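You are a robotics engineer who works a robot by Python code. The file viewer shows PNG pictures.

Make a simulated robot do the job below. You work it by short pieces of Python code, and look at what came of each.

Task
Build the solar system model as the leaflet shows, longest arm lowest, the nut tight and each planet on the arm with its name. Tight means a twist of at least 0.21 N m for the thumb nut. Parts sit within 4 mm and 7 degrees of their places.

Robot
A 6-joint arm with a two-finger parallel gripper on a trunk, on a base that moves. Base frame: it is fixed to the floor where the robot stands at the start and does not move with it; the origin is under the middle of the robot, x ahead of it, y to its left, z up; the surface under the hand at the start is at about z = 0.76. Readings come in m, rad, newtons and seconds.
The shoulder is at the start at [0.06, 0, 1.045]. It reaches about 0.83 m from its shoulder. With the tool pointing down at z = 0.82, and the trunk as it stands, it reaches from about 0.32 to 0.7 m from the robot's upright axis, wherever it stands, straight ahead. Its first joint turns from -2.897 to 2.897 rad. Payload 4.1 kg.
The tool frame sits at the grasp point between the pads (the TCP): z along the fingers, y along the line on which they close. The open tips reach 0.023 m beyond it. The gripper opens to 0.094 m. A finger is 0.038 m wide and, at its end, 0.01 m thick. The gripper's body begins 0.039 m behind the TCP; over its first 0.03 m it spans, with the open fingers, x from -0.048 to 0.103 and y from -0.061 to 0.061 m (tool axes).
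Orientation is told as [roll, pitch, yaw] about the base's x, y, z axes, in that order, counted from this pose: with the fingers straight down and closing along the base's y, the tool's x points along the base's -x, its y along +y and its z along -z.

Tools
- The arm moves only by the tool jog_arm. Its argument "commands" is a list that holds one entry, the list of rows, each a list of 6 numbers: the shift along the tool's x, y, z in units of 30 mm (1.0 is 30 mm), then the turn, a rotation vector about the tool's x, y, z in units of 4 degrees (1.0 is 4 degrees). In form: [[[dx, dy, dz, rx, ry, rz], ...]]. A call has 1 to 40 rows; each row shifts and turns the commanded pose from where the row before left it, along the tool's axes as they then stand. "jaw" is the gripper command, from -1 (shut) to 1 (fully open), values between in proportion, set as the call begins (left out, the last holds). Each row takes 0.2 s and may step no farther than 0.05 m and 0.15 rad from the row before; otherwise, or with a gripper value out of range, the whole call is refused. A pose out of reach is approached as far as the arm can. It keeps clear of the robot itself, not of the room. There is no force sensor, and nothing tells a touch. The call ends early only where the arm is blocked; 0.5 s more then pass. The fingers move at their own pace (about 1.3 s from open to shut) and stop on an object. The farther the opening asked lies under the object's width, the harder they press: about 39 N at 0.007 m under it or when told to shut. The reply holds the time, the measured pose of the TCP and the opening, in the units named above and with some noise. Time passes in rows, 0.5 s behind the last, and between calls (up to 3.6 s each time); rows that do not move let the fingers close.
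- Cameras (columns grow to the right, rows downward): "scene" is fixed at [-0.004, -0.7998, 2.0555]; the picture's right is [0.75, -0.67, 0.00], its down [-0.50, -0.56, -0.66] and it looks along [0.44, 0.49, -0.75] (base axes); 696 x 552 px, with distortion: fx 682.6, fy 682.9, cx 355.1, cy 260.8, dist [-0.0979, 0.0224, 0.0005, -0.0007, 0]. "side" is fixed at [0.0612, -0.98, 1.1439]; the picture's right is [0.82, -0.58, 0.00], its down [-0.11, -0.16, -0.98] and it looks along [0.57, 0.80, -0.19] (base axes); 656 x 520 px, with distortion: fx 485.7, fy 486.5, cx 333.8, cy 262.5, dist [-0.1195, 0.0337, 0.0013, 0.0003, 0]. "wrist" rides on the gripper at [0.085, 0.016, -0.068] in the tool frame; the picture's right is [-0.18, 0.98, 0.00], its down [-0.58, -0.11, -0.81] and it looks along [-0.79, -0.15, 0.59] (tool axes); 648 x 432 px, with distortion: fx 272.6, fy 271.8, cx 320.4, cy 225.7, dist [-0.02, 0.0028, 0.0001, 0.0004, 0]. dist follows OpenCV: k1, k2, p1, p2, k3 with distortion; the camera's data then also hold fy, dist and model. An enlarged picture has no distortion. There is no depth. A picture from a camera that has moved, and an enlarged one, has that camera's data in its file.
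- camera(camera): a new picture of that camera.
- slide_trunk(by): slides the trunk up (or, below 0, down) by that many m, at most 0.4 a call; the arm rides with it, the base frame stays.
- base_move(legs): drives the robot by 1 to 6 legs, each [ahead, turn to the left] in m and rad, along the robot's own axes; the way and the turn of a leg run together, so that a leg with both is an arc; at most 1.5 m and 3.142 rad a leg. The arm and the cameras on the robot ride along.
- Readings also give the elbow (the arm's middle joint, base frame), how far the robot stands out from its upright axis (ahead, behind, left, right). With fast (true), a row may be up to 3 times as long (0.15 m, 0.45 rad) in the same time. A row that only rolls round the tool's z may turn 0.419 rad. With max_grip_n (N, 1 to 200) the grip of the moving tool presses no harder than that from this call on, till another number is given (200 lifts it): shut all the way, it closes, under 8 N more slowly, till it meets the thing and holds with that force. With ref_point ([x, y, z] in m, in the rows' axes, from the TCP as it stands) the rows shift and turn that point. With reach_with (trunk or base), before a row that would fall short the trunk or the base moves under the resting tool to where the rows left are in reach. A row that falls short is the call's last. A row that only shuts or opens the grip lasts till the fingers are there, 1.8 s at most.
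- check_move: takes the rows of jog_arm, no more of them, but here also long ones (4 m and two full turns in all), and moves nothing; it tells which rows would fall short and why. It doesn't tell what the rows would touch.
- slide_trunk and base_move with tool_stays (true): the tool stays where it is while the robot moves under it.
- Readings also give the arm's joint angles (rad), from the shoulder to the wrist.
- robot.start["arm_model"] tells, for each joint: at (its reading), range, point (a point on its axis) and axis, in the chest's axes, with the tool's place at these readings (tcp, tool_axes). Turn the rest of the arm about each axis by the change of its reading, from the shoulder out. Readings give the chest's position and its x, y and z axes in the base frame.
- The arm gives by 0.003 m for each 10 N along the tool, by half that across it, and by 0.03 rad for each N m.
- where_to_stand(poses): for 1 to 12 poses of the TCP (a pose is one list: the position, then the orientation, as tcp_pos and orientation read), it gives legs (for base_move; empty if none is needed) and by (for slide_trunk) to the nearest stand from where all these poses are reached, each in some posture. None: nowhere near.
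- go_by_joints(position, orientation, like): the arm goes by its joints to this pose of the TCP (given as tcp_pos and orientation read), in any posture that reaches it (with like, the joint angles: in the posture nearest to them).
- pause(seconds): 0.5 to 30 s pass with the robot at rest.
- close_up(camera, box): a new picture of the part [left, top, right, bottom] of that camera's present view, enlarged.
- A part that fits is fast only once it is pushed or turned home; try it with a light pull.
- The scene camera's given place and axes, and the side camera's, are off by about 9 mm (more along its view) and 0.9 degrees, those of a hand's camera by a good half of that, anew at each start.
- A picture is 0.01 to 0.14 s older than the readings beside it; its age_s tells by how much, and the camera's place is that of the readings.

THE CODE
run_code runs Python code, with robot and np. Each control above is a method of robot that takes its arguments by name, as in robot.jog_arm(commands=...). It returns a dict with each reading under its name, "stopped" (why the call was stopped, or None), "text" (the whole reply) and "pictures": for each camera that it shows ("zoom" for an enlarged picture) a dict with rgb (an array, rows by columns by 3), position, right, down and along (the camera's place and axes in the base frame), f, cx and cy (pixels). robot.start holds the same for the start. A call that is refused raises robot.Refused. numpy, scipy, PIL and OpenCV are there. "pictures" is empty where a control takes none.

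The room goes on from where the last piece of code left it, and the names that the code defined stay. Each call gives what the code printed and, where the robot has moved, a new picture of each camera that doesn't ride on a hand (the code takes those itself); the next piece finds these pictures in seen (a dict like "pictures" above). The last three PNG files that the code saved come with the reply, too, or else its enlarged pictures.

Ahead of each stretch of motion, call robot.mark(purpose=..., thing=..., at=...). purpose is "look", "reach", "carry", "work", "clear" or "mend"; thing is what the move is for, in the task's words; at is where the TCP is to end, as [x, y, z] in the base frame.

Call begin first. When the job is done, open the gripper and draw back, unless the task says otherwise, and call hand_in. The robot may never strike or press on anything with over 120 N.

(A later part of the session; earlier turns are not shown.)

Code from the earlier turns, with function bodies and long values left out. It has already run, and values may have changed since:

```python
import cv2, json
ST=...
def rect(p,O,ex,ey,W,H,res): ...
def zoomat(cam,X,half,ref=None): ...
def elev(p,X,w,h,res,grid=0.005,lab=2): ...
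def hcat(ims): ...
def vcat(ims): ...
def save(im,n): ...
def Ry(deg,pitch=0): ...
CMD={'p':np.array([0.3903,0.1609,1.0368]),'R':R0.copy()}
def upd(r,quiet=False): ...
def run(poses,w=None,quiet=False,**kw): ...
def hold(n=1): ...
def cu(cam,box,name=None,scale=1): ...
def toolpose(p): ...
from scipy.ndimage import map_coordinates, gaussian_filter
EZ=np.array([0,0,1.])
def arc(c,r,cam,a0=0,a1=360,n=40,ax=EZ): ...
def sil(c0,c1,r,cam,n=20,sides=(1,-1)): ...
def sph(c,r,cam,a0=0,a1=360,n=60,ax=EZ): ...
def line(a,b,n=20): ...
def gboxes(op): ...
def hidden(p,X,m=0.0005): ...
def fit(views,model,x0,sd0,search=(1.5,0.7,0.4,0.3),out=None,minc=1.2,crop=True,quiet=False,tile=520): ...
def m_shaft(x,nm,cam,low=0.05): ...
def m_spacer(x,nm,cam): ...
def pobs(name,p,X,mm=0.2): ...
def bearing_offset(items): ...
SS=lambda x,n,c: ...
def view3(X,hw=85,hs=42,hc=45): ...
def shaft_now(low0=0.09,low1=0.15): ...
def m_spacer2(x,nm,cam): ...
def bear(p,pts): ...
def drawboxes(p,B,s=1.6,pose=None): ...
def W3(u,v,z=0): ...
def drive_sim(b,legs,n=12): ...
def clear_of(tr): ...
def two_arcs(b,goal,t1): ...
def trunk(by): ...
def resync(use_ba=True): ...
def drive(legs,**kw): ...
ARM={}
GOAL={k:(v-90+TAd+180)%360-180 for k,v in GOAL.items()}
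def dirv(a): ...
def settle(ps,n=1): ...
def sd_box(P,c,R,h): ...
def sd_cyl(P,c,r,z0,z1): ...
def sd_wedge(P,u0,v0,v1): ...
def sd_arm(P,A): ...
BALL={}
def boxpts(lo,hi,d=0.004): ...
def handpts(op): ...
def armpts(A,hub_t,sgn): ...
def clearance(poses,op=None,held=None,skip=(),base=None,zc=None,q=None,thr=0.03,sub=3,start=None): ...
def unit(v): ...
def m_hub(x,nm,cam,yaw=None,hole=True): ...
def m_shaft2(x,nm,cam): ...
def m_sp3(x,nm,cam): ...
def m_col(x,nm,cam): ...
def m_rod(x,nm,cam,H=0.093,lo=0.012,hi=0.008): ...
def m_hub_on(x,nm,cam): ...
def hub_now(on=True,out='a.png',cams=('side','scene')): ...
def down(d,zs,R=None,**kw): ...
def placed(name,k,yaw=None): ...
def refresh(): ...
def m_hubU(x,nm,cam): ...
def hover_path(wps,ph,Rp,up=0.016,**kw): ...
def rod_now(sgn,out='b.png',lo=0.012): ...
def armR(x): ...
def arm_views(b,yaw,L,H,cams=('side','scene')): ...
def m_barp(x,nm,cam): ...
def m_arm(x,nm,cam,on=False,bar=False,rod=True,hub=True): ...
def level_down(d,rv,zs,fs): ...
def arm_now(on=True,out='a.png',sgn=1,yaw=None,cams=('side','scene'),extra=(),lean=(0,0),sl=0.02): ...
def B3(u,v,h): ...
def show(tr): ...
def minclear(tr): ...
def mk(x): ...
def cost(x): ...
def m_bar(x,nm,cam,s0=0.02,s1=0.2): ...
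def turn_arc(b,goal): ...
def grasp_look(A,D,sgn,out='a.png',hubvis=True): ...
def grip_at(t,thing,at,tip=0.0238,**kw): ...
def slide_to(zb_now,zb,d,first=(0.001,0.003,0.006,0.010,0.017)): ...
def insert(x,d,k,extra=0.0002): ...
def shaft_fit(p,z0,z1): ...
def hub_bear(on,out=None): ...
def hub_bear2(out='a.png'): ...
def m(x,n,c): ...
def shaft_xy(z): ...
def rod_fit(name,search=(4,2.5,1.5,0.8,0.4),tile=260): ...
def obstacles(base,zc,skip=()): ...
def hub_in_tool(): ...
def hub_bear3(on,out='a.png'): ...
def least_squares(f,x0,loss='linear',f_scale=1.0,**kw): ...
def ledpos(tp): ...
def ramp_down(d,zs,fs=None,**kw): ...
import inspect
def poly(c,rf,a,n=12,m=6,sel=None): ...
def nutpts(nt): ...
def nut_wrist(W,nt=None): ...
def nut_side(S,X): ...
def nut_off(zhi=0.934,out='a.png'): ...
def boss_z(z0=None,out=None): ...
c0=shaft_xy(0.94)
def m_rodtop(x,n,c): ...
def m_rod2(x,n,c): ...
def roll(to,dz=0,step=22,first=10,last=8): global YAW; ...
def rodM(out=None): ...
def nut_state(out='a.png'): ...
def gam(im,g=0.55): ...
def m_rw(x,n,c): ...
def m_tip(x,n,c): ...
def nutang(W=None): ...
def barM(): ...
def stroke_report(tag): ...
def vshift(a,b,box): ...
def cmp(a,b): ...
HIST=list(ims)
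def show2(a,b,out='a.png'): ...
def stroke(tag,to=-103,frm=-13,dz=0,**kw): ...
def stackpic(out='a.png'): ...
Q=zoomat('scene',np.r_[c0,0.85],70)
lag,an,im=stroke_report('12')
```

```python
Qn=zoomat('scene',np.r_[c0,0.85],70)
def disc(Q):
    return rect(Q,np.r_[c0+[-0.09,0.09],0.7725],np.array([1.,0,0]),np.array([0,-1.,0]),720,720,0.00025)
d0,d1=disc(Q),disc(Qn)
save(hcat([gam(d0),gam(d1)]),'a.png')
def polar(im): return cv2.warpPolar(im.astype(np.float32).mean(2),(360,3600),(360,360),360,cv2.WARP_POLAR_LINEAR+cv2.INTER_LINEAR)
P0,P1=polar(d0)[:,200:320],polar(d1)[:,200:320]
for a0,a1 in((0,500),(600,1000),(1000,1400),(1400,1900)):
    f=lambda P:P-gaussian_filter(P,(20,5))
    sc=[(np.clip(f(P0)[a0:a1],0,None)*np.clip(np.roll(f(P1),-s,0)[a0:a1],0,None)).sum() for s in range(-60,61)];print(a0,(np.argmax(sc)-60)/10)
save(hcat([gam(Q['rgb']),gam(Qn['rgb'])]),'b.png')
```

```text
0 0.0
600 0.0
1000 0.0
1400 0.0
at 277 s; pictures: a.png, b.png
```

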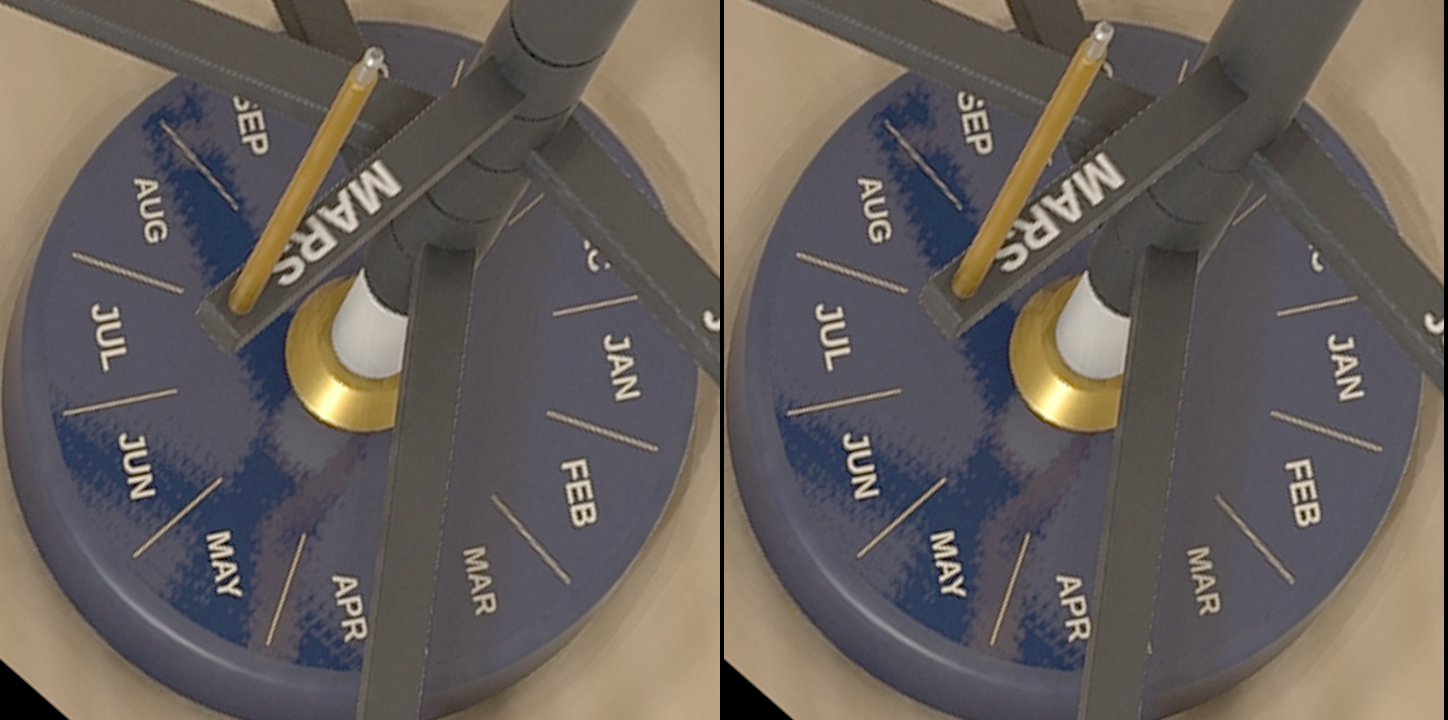

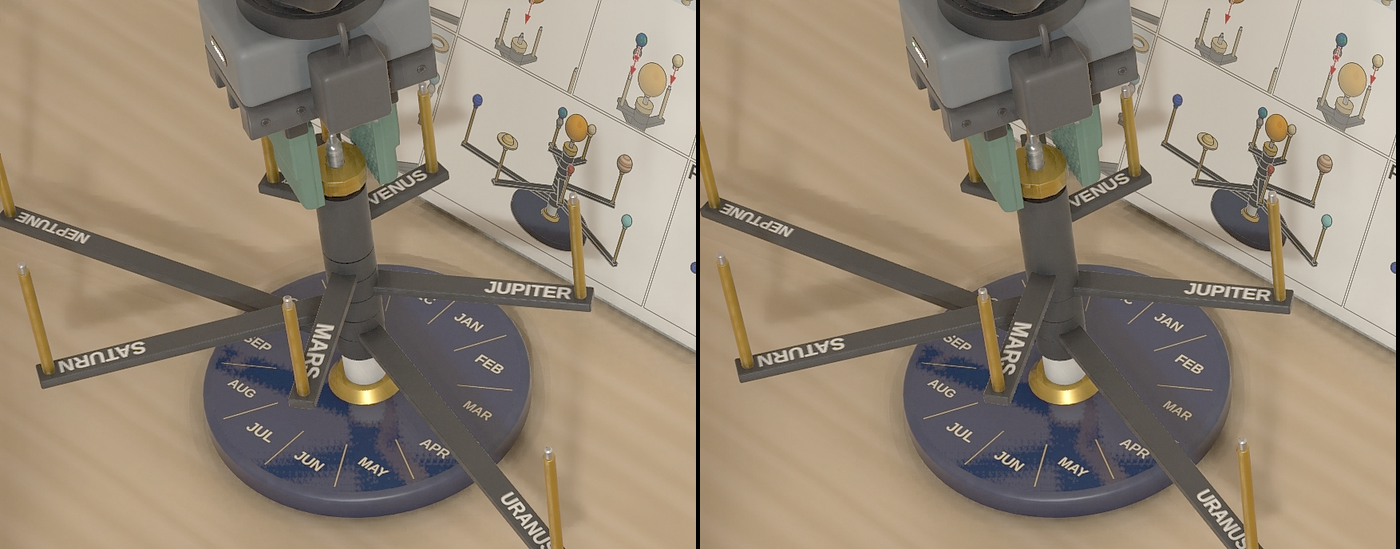

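```python
def edge_x(im):
    g=im[62:95,900:975].astype(float).sum(2).mean(0);h=g-gaussian_filter(g,3);j=np.argmax(h[8:-8])+8;return (j+0.5*(h[j-1]-h[j+1])/(h[j-1]-2*h[j]+h[j+1]))*0.16
print([round(edge_x(i),2) for i in HIST])
ps=[(CMD['p'],Ry(y)) for y in(-103,-104,-105.5,-107,-108)];YAW=-108.
run(ps,w=0,max_grip_n=32)
lag,an,im=stroke_report('13');HIST.append(im);cmp(HIST[-2],im);show2(HIST[-2],im);print(edge_x(im))
```

```text
[np.float64(5.96), np.float64(5.88), np.float64(5.85), np.float64(5.82), np.float64(5.85), np.float64(6.06), np.float64(6.25), np.float64(6.33), np.float64(6.4), np.float64(6.36), np.float64(6.44), np.float64(3.84)]
t 278.4 tcp [0.6107 0.2465 0.9447] ori [  -0.17    0.11 -107.43] open 0.0291 | off mm [-0.2  0.2 -1.2] mrad [ 2.8  2.2 10. ] | q [0.742, 0.668, 0.0, 1.422, 0.002, 1.056, 2.22] chest [0.0818, 0.0121, 1.0347] base [0.0828, 0.0143, 1.088] stopped None
  13: lag 10.0 mrad, nut vs pads [-0.8 -1.  12.3], boss 911.32
{'nut_top': np.float64(0.016), 'nut_bot': np.float64(0.072), 'boss': np.float64(0.008), 'gap': np.float64(0.008), 'mbar': np.float64(-0.0), 'vbar': np.float64(-0.0)}
3.8404585193298164
at 278 s; pictures: scene, side, a.png
```

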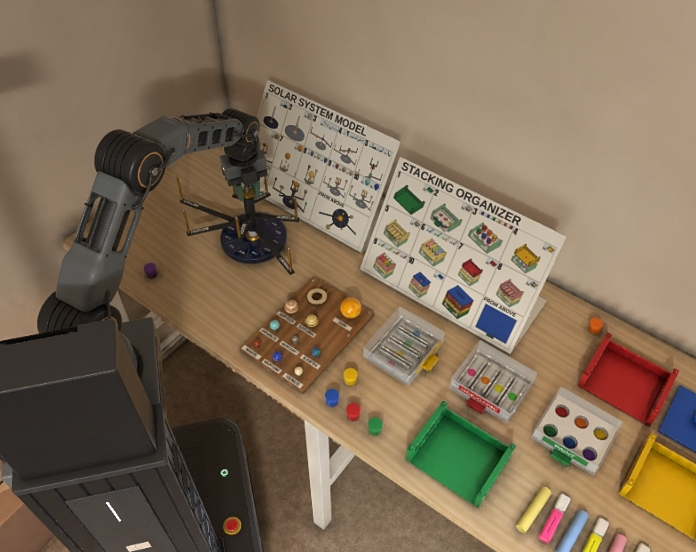

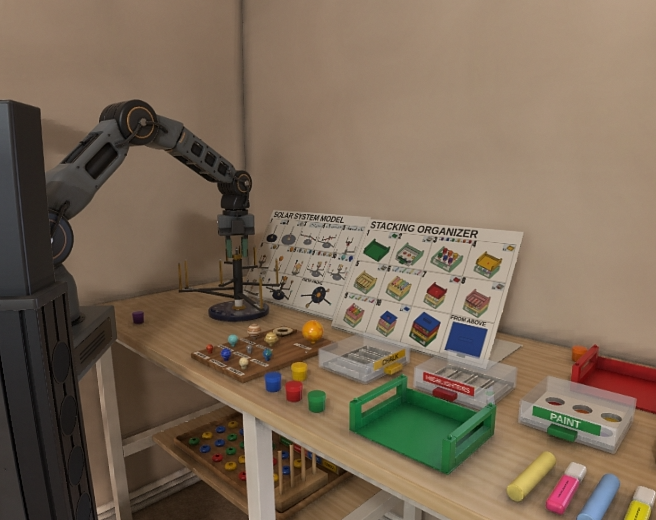

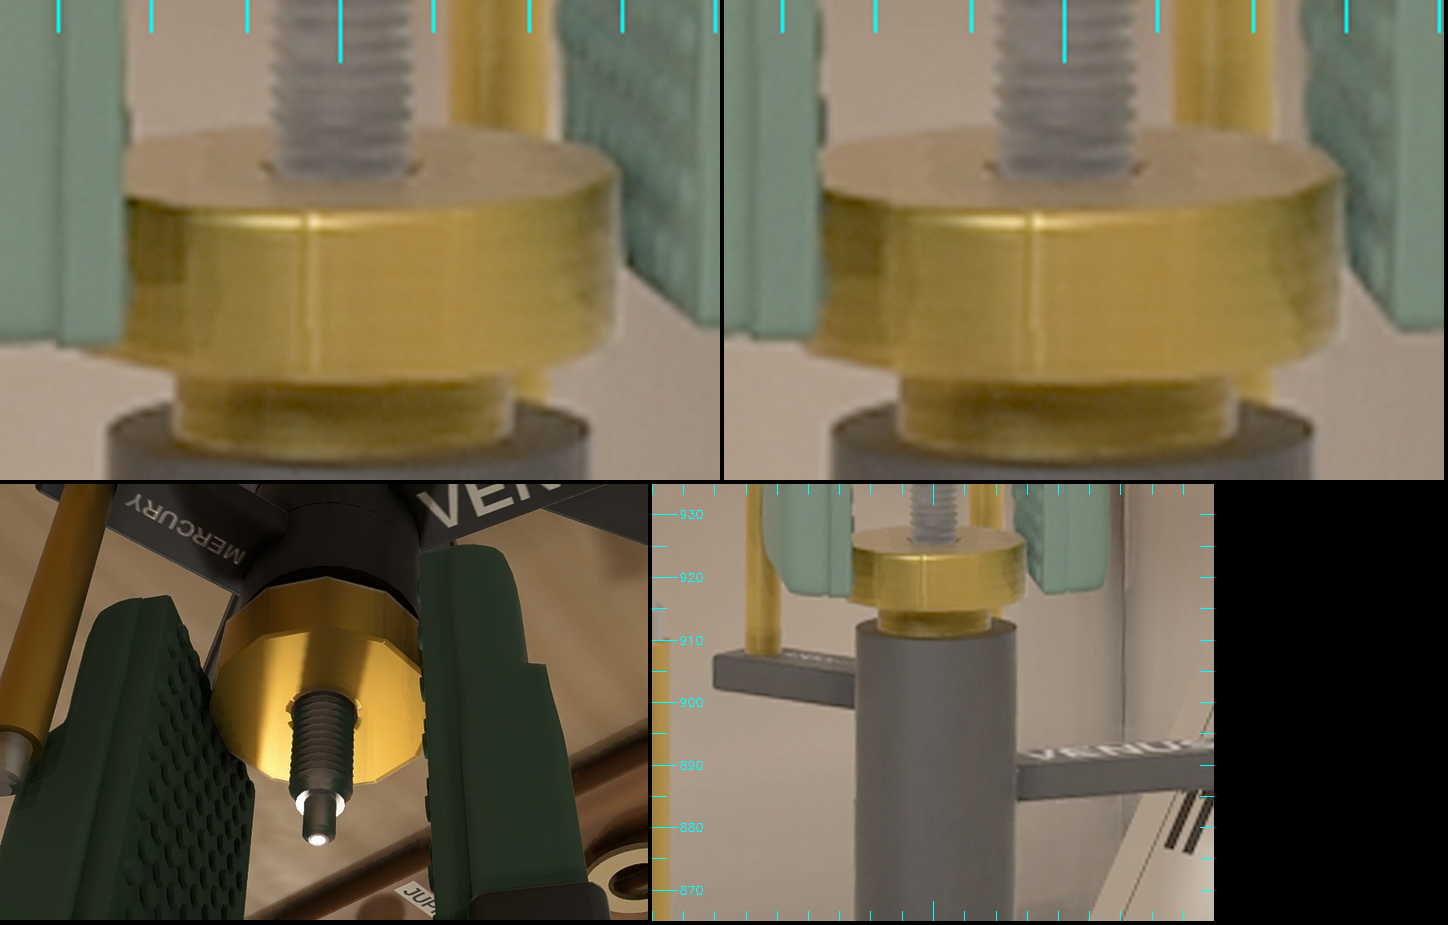

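```python
ps=[(CMD['p'],Ry(y)) for y in(-109.2,-110.4)];YAW=-110.4
run(ps)
lag,an,im=stroke_report('14');HIST.append(im);cmp(HIST[-2],im);show2(HIST[-2],im);print(edge_x(im),'twist N m about',round(lag/30,2))
```

```text
t 279.2 tcp [0.6107 0.2466 0.9447] ori [  -0.23    0.   -110.35] open 0.0287 | off mm [-0.2  0.3 -1.2] mrad [1.4 3.7 0.8] | q [0.742, 0.668, 0.0, 1.422, 0.002, 1.054, 2.269] chest [0.0819, 0.0121, 1.0347] base [0.0828, 0.0142, 1.088] stopped None
  14: lag 0.8 mrad, nut vs pads [3.4 3.3 3.9], boss 911.33
{'nut_top': np.float64(-0.0), 'nut_bot': np.float64(-0.048), 'boss': np.float64(-0.0), 'gap': np.float64(0.032), 'mbar': np.float64(-0.0), 'vbar': np.float64(0.008)}
3.839086874066477 twist N m about 0.03
at 279 s; pictures: scene, side, a.png
```

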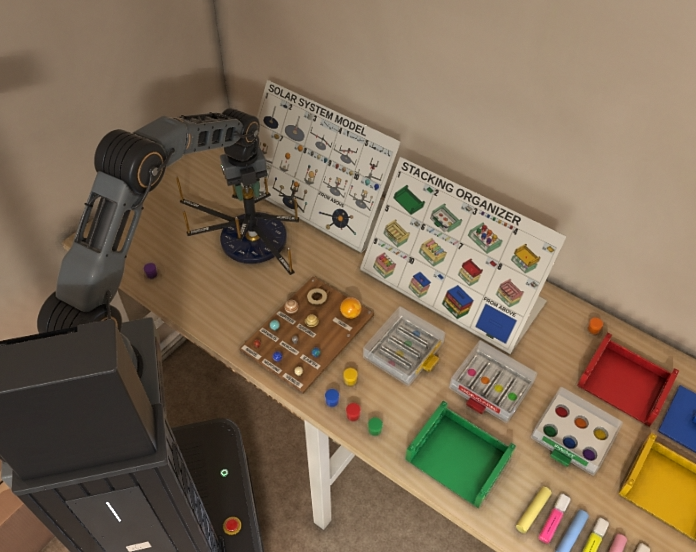

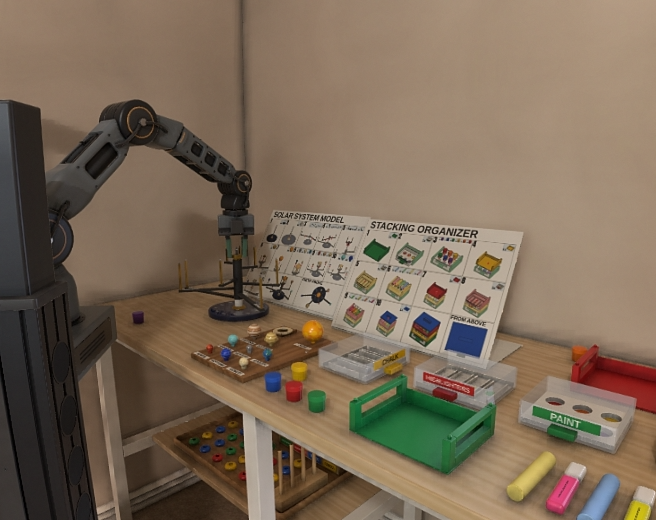

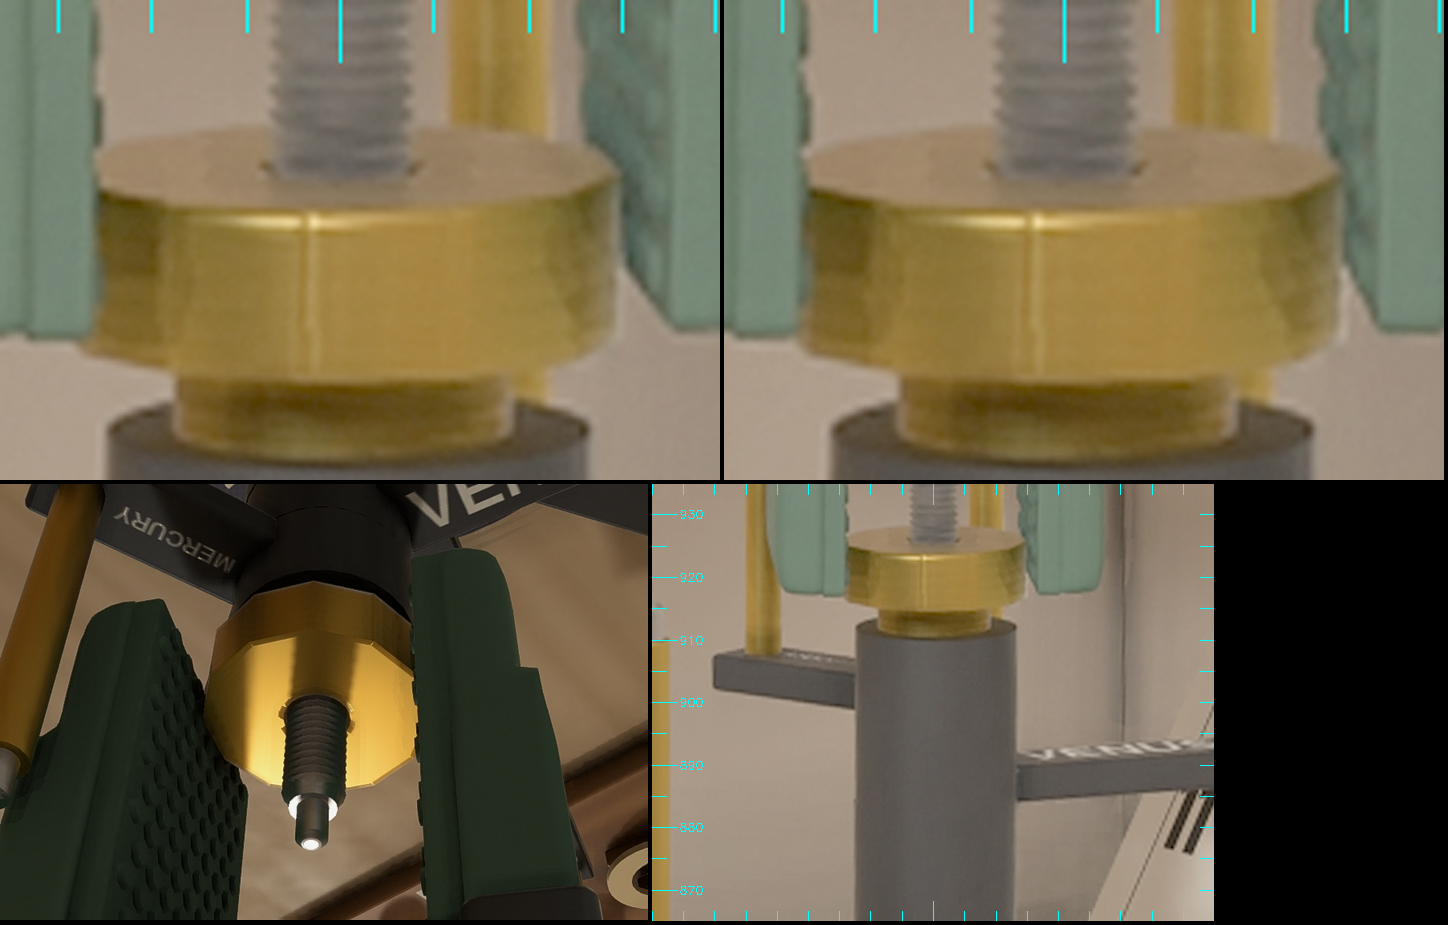

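```python
W=cu('wrist',[170,40,350,220]);a,R=toolpose(W)
def m_rw2(x,n,c):
    t=np.array(x[:3]);u=EZ
    return sil(t-u*0.001,t-u*0.044,0.003,c,60)+sil(t+u*0.001,t+u*0.004,0.002,c,8)+arc(t,0.003,c,-100,100,20)+arc(t-u*0.0474,0.003,c,-80,80,12)
x=fit([W],m_rw2,[*(c0+0.0357*dirv(np.radians(120.3))[:2]),0.9505],[.002,.002,.001],search=(2,1.2,0.6,0.3),minc=0.7,tile=600);i1=fit.img
print('rod in tool',R.T@(x[:3]-a)*1000)
Q2=zoomat('scene',np.r_[c0,0.94],40)
save(hcat([gam(W['rgb']),i1,gam(Q2['rgb'])[:,100:600]]),'a.png')
```

```text
fit [592.49 278.34 951.33] sd [0.13 0.08 0.16] | wrist 161/168 med 0.02mm
rod in tool [ 23.0128 -27.2879  -6.6749]
at 279 s; pictures: a.png
```

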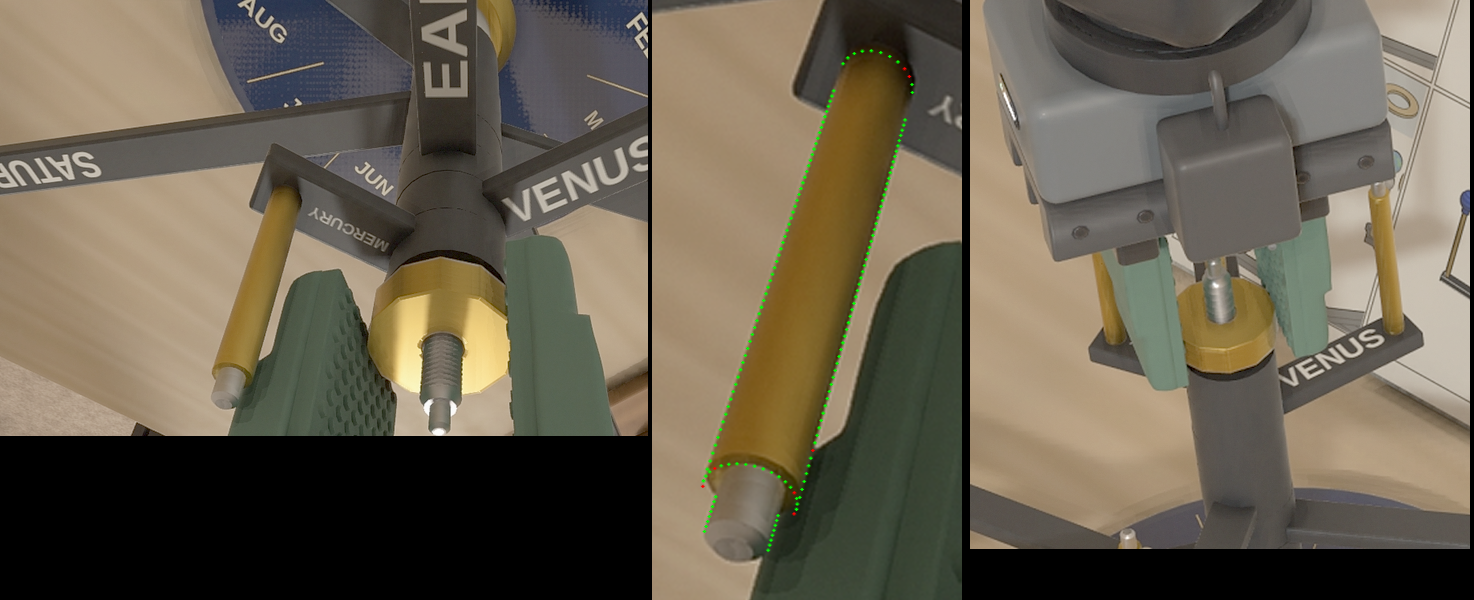

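```python
run(hold(1)+roll(-77,step=16,first=10,last=9),w=0.036)
run(hold(1),w=0,max_grip_n=30)
print(nutang());W0=nutang.W
ps=[(CMD['p'],Ry(y)) for y in(-81,-86)];YAW=-86.
run(ps)
lag,an,im=stroke_report('15');print('nut flats at',np.round((YAW+np.degrees(lag/1000)+an)%30,1))
save(vcat([hcat([W0['rgb'],nutang.W['rgb']]),hcat([HIST[-1][:,650:],im[:,650:]])]),'a.png')
```

```text
t 280.8 tcp [0.6108 0.2466 0.9444] ori [ -0.11   0.   -76.95] open 0.0359 | off mm [-0.1  0.3 -1.5] mrad [-0.5  1.9  0.9] | q [0.742, 0.668, 0.0, 1.422, 0.0, 1.054, 1.691] chest [0.0819, 0.0121, 1.0347] base [0.0828, 0.0142, 1.088] stopped None
t 281.7 tcp [0.6109 0.2466 0.9443] ori [ -0.06   0.   -76.83] open 0.0277 | off mm [ 0.   0.3 -1.6] mrad [-0.2  1.   2.9] | q [0.742, 0.668, 0.0, 1.424, 0.0, 1.052, 1.689] chest [0.082, 0.0122, 1.0347] base [0.0828, 0.0142, 1.088] stopped None
[1.6 1.5 1.6]
t 282.5 tcp [0.6109 0.246  0.9443] ori [  0.17  -0.06 -85.14] open 0.0276 | off mm [ 0.  -0.3 -1.6] mrad [-0.8 -3.1 15. ] | q [0.744, 0.665, 0.0, 1.429, 0.0, 1.047, 1.831] chest [0.0821, 0.0122, 1.0348] base [0.0828, 0.0143, 1.088] stopped None
  15: lag 15.0 mrad, nut vs pads [10.8  9.9  9.9], boss 911.37
nut flats at [15.7 14.8 14.8]
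at 282 s; pictures: scene, side, a.png
```

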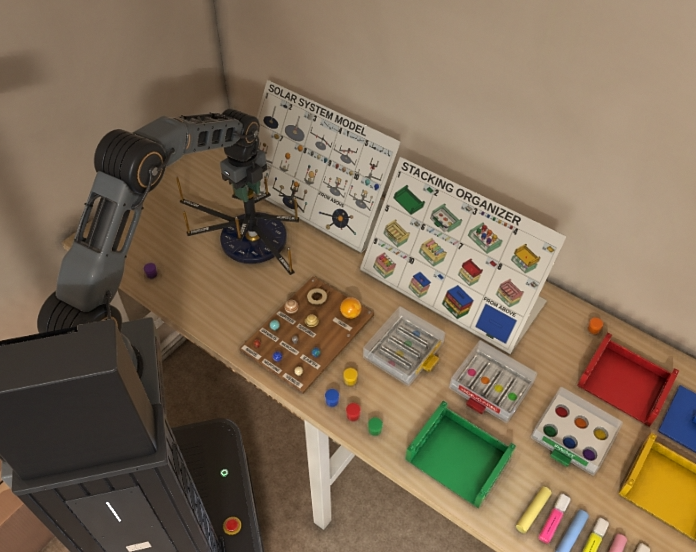

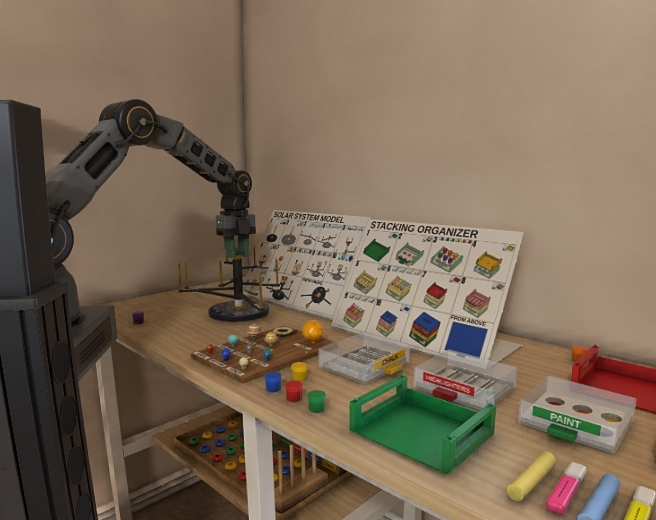

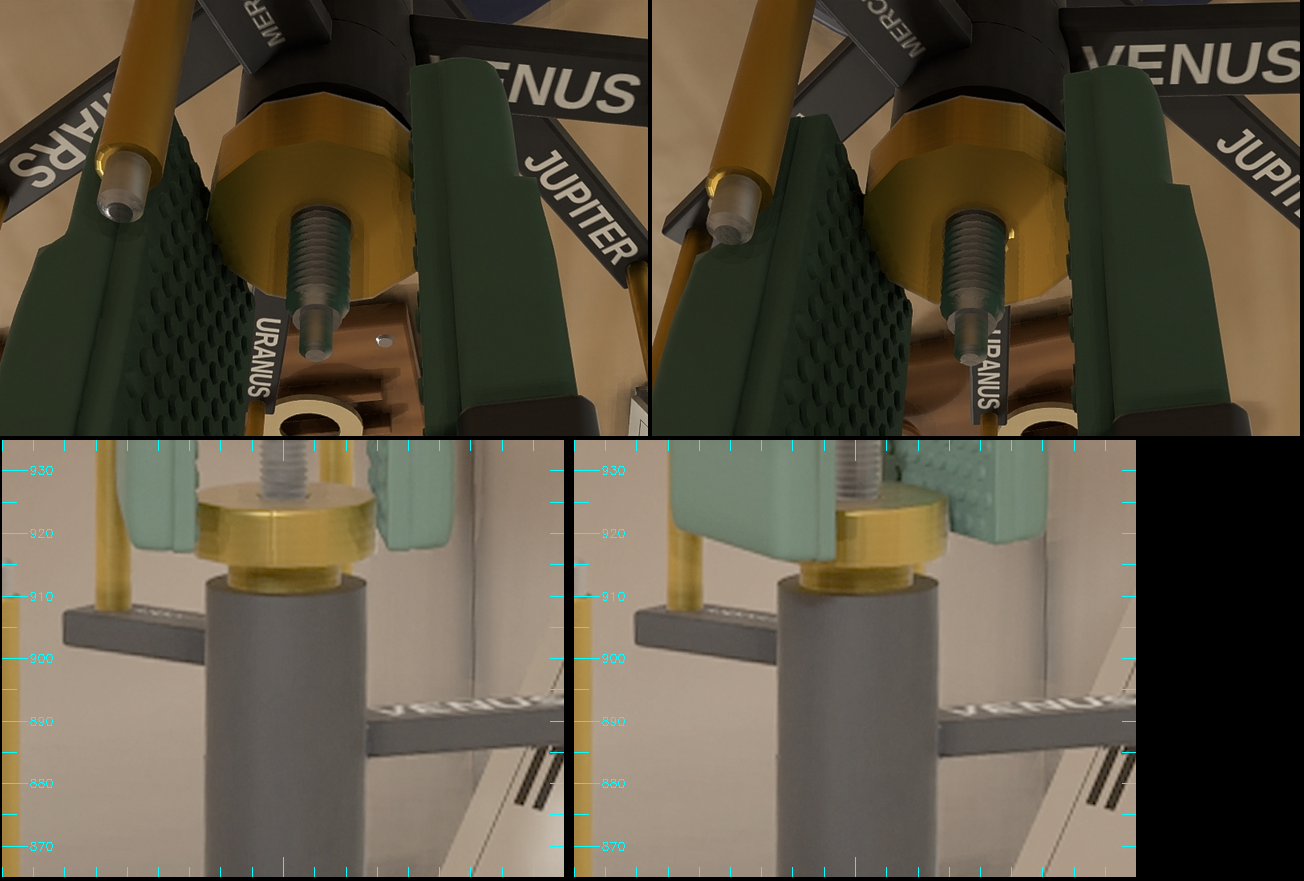

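```python
PL={'Sun':((0.630,-0.105,0.800),0.0235),'Mercury':((0.487,-0.078,0.7825),0.007),'Venus':((0.441,-0.148,0.785),0.010),'Earth':((0.499,-0.137,0.785),0.010),'Mars':((0.417,-0.031,0.783),0.008),'Jupiter':((0.534,-0.008,0.792),0.017),'Saturn':((0.546,-0.069,0.789),0.014),'Uranus':((0.475,-0.020,0.787),0.012),'Neptune':((0.429,-0.090,0.786),0.012)}
Tq=zoomat('scene',np.array([0.52,-0.075,0.78]),85);Ts=zoomat('side',np.array([0.52,-0.075,0.78]),80)
save(hcat([cv2.resize(gam(Tq['rgb'],0.7),None,fx=1.35,fy=1.35),cv2.resize(gam(Ts['rgb'],0.7),None,fx=1.35,fy=1.35)]),'a.png')
tiles=[];PF={}
for n,(c,r) in PL.items():
    c=np.array(c);Q_=zoomat('scene',c,30);S_=zoomat('side',c,28)
    x=fit([Q_,S_],lambda x,nm,cam:sph(np.array(x[:3]),x[3],cam,-140,140,60),[*c,r],[.003,.003,.003,.002],search=(3,2,1.2,0.6,0.3),minc=0.8,tile=200,quiet=False);PF[n]=x;tiles.append(fit.img)
save(vcat([hcat(tiles[i:i+3]) for i in(0,3,6)]),'b.png')
```

```text
fit [ 630.25 -105.94  799.08   23.89] sd [0.03 0.04 0.04 0.01] | scene 60/60 med 0.05mm; side 57/60 med 0.07mm
 fit [486.98 -78.91 782.13   6.94] sd [0.03 0.04 0.04 0.01] | scene 60/60 med 0.03mm; side 60/60 med 0.05mm
 fit [ 440.24 -149.71  783.89    8.99] sd [0.02 0.04 0.04 0.01] | scene 60/60 med 0.02mm; side 59/60 med 0.02mm
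 fit [ 499.03 -137.69  784.64    9.44] sd [0.03 0.04 0.05 0.01] | scene 60/60 med 0.04mm; side 55/60 med 0.08mm
 fit [416.31 -31.96 782.36   7.34] sd [0.03 0.05 0.04 0.02] | scene 60/60 med 0.08mm; side 60/60 med 0.05mm
 fit [533.78  -8.13 790.95  15.93] sd [0.03 0.05 0.05 0.02] | scene 60/60 med 0.04mm; side 55/60 med 0.06mm
 fit [544.59 -67.98 786.01  15.27] sd [0.06 0.07 0.07 0.03] | scene 40/60 med 0.16mm; side 30/60 med 0.14mm
 fit [475.12 -20.13 785.78  10.98] sd [0.02 0.04 0.04 0.01] | scene 60/60 med 0.02mm; side 60/60 med 0.04mm
 fit [428.25 -90.84 785.58  10.42] sd [0.03 0.05 0.05 0.01] | scene 60/60 med 0.06mm; side 58/60 med 0.08mm
at 282 s; pictures: a.png, b.png
```

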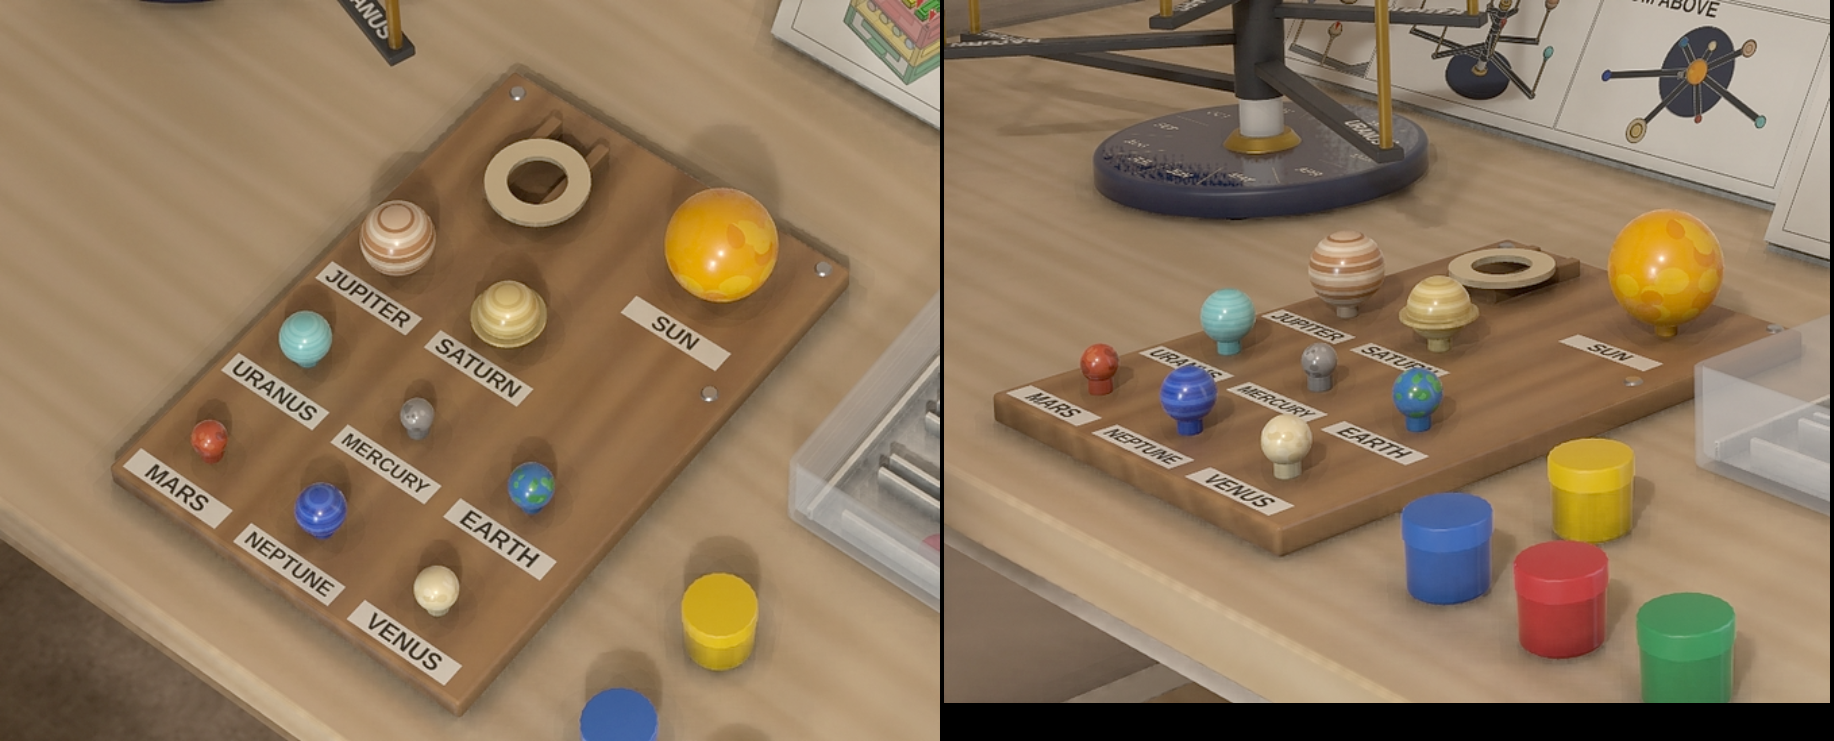

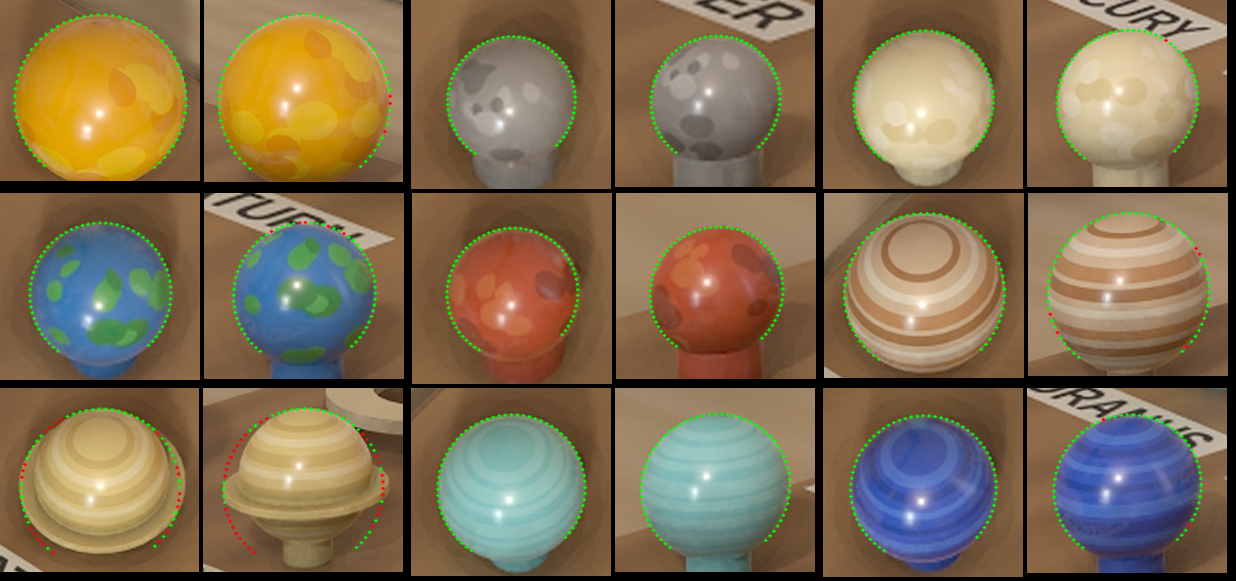

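```python
c=np.array([0.5455,-0.068,0.788]);Q_=zoomat('scene',c,30);S_=zoomat('side',c,28)
x=fit([Q_,S_],lambda x,nm,cam:sph(np.array(x[:3]),x[3],cam,-60,60,50),[*c,0.013],[.003,.003,.003,.0005],search=(2,1.2,0.6,0.3),minc=0.8,tile=300);PF['Saturn']=x;t1=fit.img
e1=gam(elev(S_,x[:3]-EZ*0.003,0.05,0.045,0.0001))
c=np.array([0.602,-0.018,0.782]);Q_=zoomat('scene',c,35);S_=zoomat('side',c,30)
RG=fit([Q_,S_],lambda x,nm,cam:arc(np.array(x[:3]),x[3],cam,n=60)+arc(np.array(x[:3]),x[4],cam,n=50),[*c,0.023,0.013],[.003,.003,.002,.002,.002],search=(2,1.2,0.6,0.3),minc=0.8,tile=400);t2=fit.img
e2=gam(elev(S_,RG[:3]-EZ*0.003,0.07,0.04,0.0001))
save(vcat([hcat([t1,t2]),hcat([e1,e2])]),'a.png')
for n in ARM:
    k=['Neptune','Uranus','Saturn','Jupiter','Mars','Earth','Venus','Mercury'].index(n)
    ARM[n]['hub']=np.r_[c0,0.8137+0.014*k];ARM[n]['yaw']=np.radians(GOAL[n]-1.8);ARM[n]['droop']=0;ARM[n].pop('tip',None)
ARM['Mercury']['L']=0.0357
for n,x in PF.items(): BALL[n]=(x[:3].copy(),x[3]+(0.003 if n=='Saturn' else 0))
```

```text
fit [545.83 -67.   787.94  12.97] sd [0.04 0.05 0.08 0.07] | scene 48/50 med 0.03mm; side 50/50 med 0.02mm
 fit [602.66 -17.58 781.87  22.98  13.25] sd [0.02 0.03 0.02 0.02 0.02] | scene 109/110 med 0.02mm; side 110/110 med 0.03mm
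at 282 s; pictures: a.png
```

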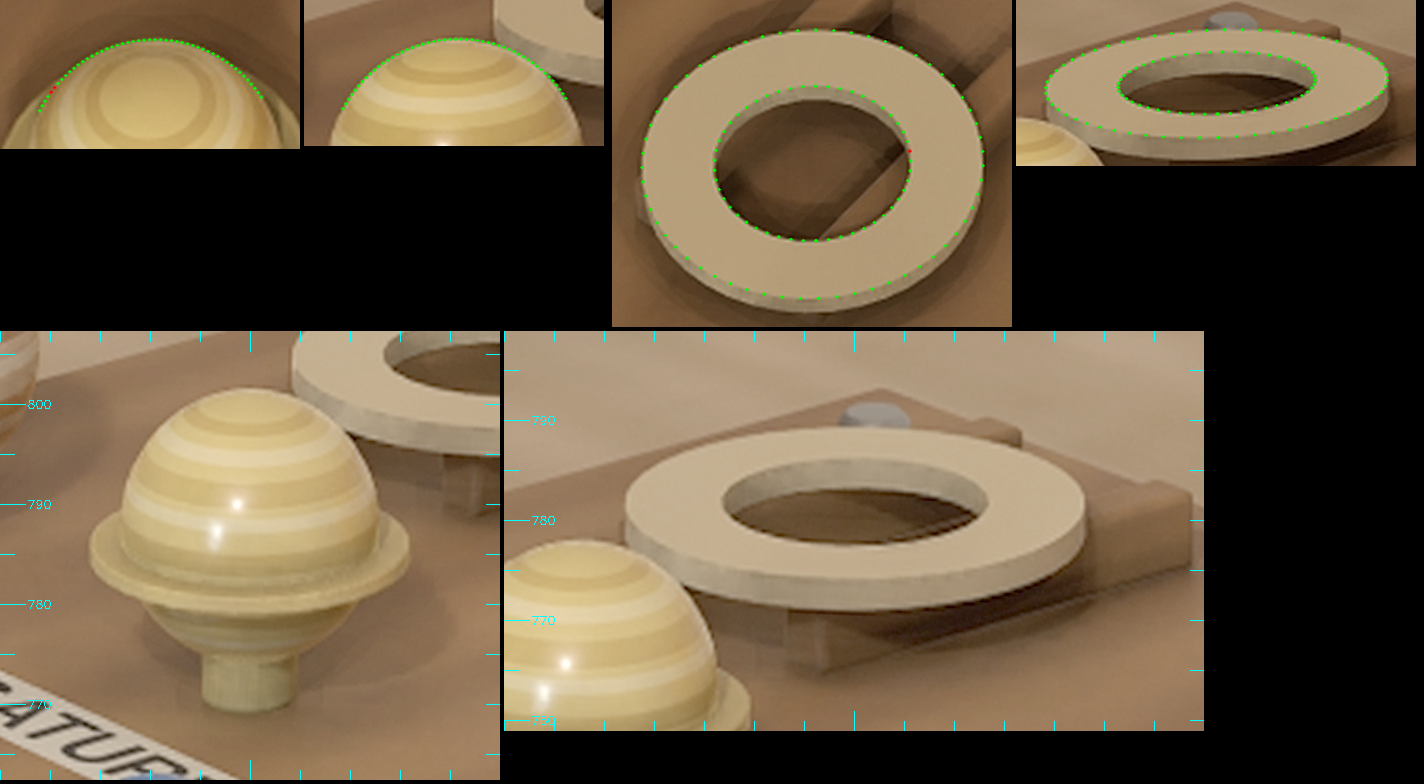

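```python
PF['Saturn']=np.array([0.54583,-0.0670,0.78794,0.013]);BALL['Saturn']=(PF['Saturn'][:3].copy(),0.016)
RAD=dict(Sun=.024,Mercury=.007,Venus=.009,Earth=.0095,Mars=.0075,Jupiter=.016,Saturn=.013,Uranus=.011,Neptune=.0105)
NECK=0.0043;SAG=0.0018
def ball_wrist(name,guess_t=None,X=None,arcs=(-180,180),quiet=False,sd=0.002):
    r=RAD[name];X=ST['pos']+ST['R']@guess_t if X is None else X
    a0,R0=ST['pos'],ST['R'];dist=np.linalg.norm(X-(a0+R0@[0.085,0.016,-0.068]))
    W=zoomat('wrist',X,int(272*r/dist*1.5+22));a,R=toolpose(W)
    if guess_t is not None: X=a+R@guess_t
    if name=='Saturn': m=lambda x,n,c:sph(np.array(x[:3]),r,c,-70,70,40)+arc(np.array(x[:3])-EZ*FL[0],0.016,c,-100,100,50)
    else: m=lambda x,n,c:sph(np.array(x[:3]),r-0.00003,c,-150,150,90)
    x=fit([W],m,X,[sd]*3,search=(3,2,1.2,0.6,0.3) if r>0.0085 else (2,1.2,0.6,0.3),minc=0.7,tile=300,quiet=quiet)
    t=R.T@(x-a);ball_wrist.W=W;ball_wrist.img=hcat([cv2.resize(gam(W['rgb'],0.75),None,fx=0.7,fy=0.7),fit.img])
    if not quiet: print('  %s in tool mm'%name,np.round(t*1000,2))
    return x,t
FL=[0.002]
def go_pick(name,yaw,t,wps,hov=0.022,op=None,test=False):
    "t: where the ball's centre is to sit in the tool"
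    Rp=Ry(yaw);pg=PF[name][:3]-Rp@np.array(t)+EZ*SAG;ph=pg+EZ*hov
    ps=hover_path(wps(ph,Rp),ph,Rp,up=0.014);print(len(ps),'rows');clearance(ps+[(pg,Rp)],op=op)
    if test:
        for p_,R in ps: print(p_.round(3),end='')
    return ps,pg
p0=CMD['p'].copy();R0=CMD['R']
ps,pg=go_pick('Sun',-35,(0,0,0.012),lambda ph,Rp:[(np.r_[p0[:2],0.995],R0),(np.r_[p0[:2]+0.55*(ph-p0)[:2],0.975],Ry(-55)),(np.r_[ph[:2],0.89],Rp)],hov=0.02,op=0.060,test=True)
```

```text
20 rows
IK err 0.0000 qmin [0.74 0.55 0.   1.37 0.   0.83 1.79] qmax [1.41 0.94 0.   1.5  0.   1.16 2.41]
  near: fingers-Venus arm 6.0@0, fingers-Sun 6.1@20, fingers-Mercury arm 16.3@0, fingers-shaft 24.9@0, body-Sun 28.9@20
[0.611 0.246 0.957][0.611 0.246 0.979][0.612 0.235 0.994][0.613 0.21  0.991][0.614 0.184 0.989][0.616 0.159 0.986][0.617 0.133 0.983][0.619 0.108 0.981][0.62  0.082 0.978][0.621 0.056 0.974][0.623 0.022 0.958][ 0.625 -0.015  0.939][ 0.627 -0.052  0.919][ 0.629 -0.089  0.899][ 0.63  -0.105  0.876][ 0.63  -0.106  0.856][ 0.63  -0.106  0.847][ 0.63  -0.106  0.84 ][ 0.63  -0.106  0.835][ 0.63  -0.106  0.833]
at 282 s; pictures: none, as the robot has not moved
```

```python
robot.mark(purpose='clear',thing='thumb nut',at=[0.611,0.246,0.99])
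run(hold(1),w=0.059)
robot.mark(purpose='reach',thing='Sun',at=[float(v) for v in pg])
run(ps)
x,t=ball_wrist('Sun',X=PF['Sun'][:3]);save(ball_wrist.img,'a.png')
X=np.r_[c0,0.90];S=zoomat('side',X,30);e=gam(elev(S,X,0.09,0.07,0.00016));im=hcat([HIST[-1][:,:648],e]);print(edge_x(im),edge_x(HIST[-1]))
S=zoomat('side',X,75);Q=zoomat('scene',X,95);save(hcat([S['rgb'],Q['rgb']]),'b.png')
```

```text
t 283.2 tcp [0.61   0.2452 0.9442] ori [ -0.06   0.   -86.12] open 0.0593 | off mm [-0.9 -1.1 -1.7] mrad [   -0.8     0.8 -1503. ] | q [0.744, 0.665, 0.0, 1.428, 0.0, 1.047, 1.848] chest [0.0819, 0.0121, 1.0347] base [0.0827, 0.0142, 1.086] stopped None
t 287.7 tcp [ 0.6301 -0.1075  0.8311] ori [  -0.17    0.34 -121.18] open 0.0593 | off mm [-0.2 -1.6 -1.8] mrad [    5.8     4.6 -1504.1] | q [1.41, 0.901, 0.0, 1.381, 0.005, 0.86, 1.789] chest [0.0819, 0.0121, 1.0347] base [0.0828, 0.0142, 1.088] stopped None
 fit [ 626.61 -106.66  794.74] sd [0.08 0.04 0.15] | wrist 29/72 med 0.06mm
  Sun in tool mm [ 3.29 30.75 36.21]
3.8480418951572974 3.839086874066477
at 288 s; pictures: scene, side, a.png, b.png
```

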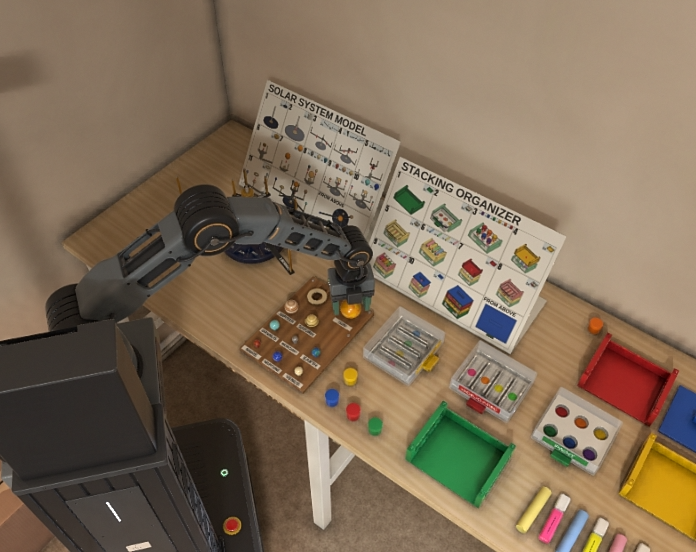

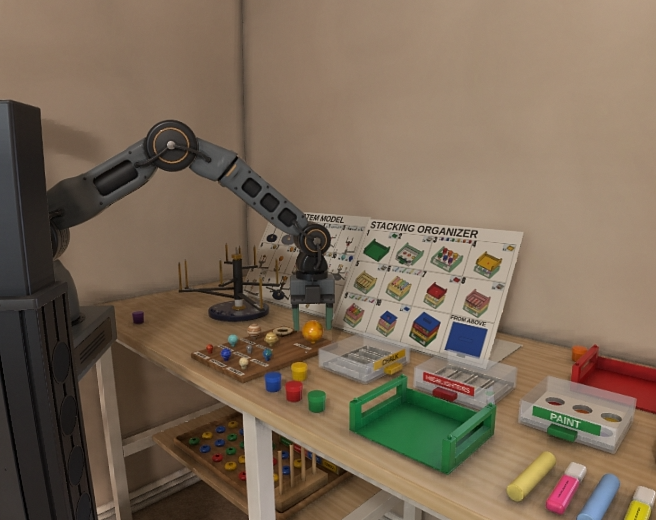

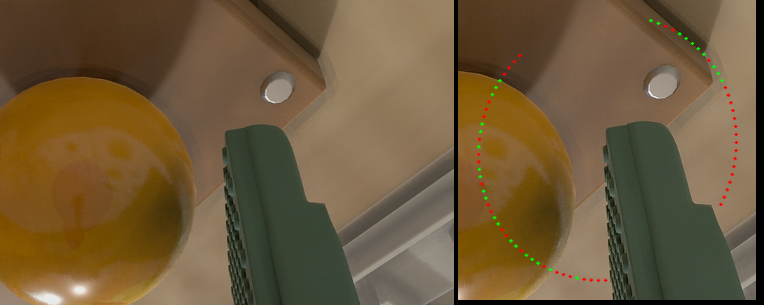

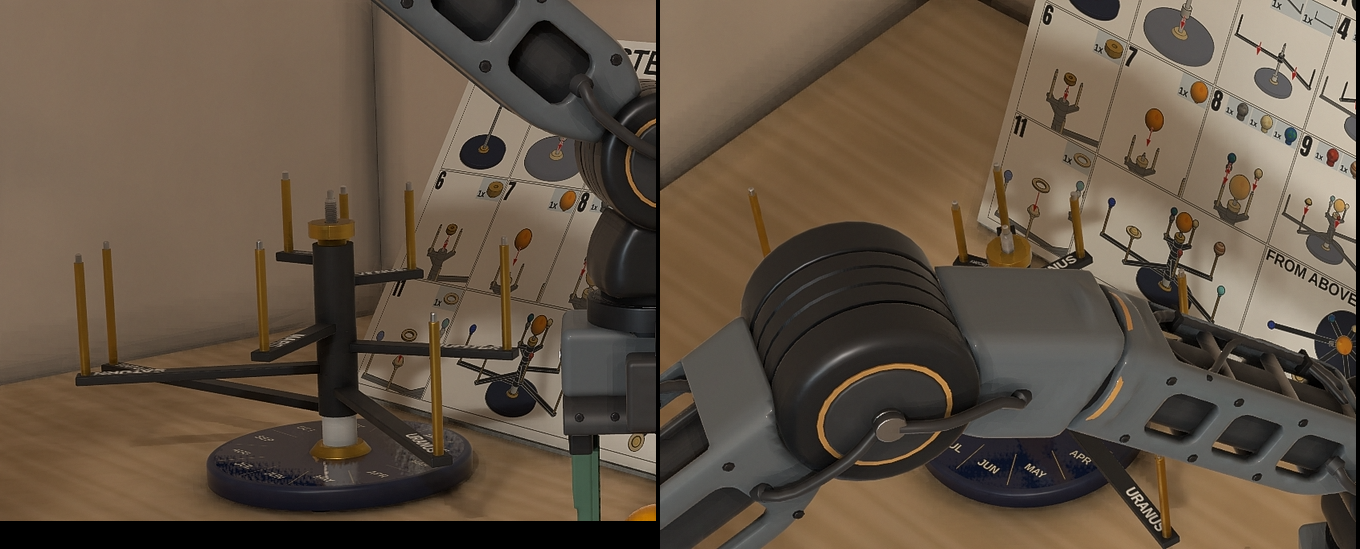

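```python
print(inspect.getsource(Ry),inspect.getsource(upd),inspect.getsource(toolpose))
R0=np.diag([-1.,1,-1])
upd(ST['r'])
print(np.degrees(np.arctan2(CMD['R'][1,1],CMD['R'][0,1]))-90)
x,t=ball_wrist('Sun',X=PF['Sun'][:3]);save(ball_wrist.img,'a.png')
```

```text
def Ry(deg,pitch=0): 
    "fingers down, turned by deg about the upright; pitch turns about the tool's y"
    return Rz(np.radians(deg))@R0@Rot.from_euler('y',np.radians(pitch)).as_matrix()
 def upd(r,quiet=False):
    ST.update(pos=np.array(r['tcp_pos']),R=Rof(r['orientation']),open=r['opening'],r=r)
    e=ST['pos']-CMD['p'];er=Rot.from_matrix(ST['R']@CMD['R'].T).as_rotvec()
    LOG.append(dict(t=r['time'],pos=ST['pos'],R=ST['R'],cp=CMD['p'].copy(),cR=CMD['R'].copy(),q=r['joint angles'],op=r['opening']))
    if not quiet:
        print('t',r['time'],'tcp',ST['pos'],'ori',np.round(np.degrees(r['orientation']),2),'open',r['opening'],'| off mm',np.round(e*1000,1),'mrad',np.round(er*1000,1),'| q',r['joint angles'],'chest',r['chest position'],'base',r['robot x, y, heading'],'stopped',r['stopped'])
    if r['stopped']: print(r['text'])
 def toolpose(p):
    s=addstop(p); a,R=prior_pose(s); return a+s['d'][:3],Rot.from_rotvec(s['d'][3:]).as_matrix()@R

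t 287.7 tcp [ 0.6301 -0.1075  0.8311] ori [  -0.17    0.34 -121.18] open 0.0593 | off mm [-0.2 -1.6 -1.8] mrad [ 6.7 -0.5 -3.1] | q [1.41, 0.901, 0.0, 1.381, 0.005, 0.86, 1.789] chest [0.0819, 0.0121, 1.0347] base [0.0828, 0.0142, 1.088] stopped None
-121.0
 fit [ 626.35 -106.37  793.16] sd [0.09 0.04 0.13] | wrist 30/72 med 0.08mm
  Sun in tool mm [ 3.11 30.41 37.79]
at 288 s; pictures: a.png
```

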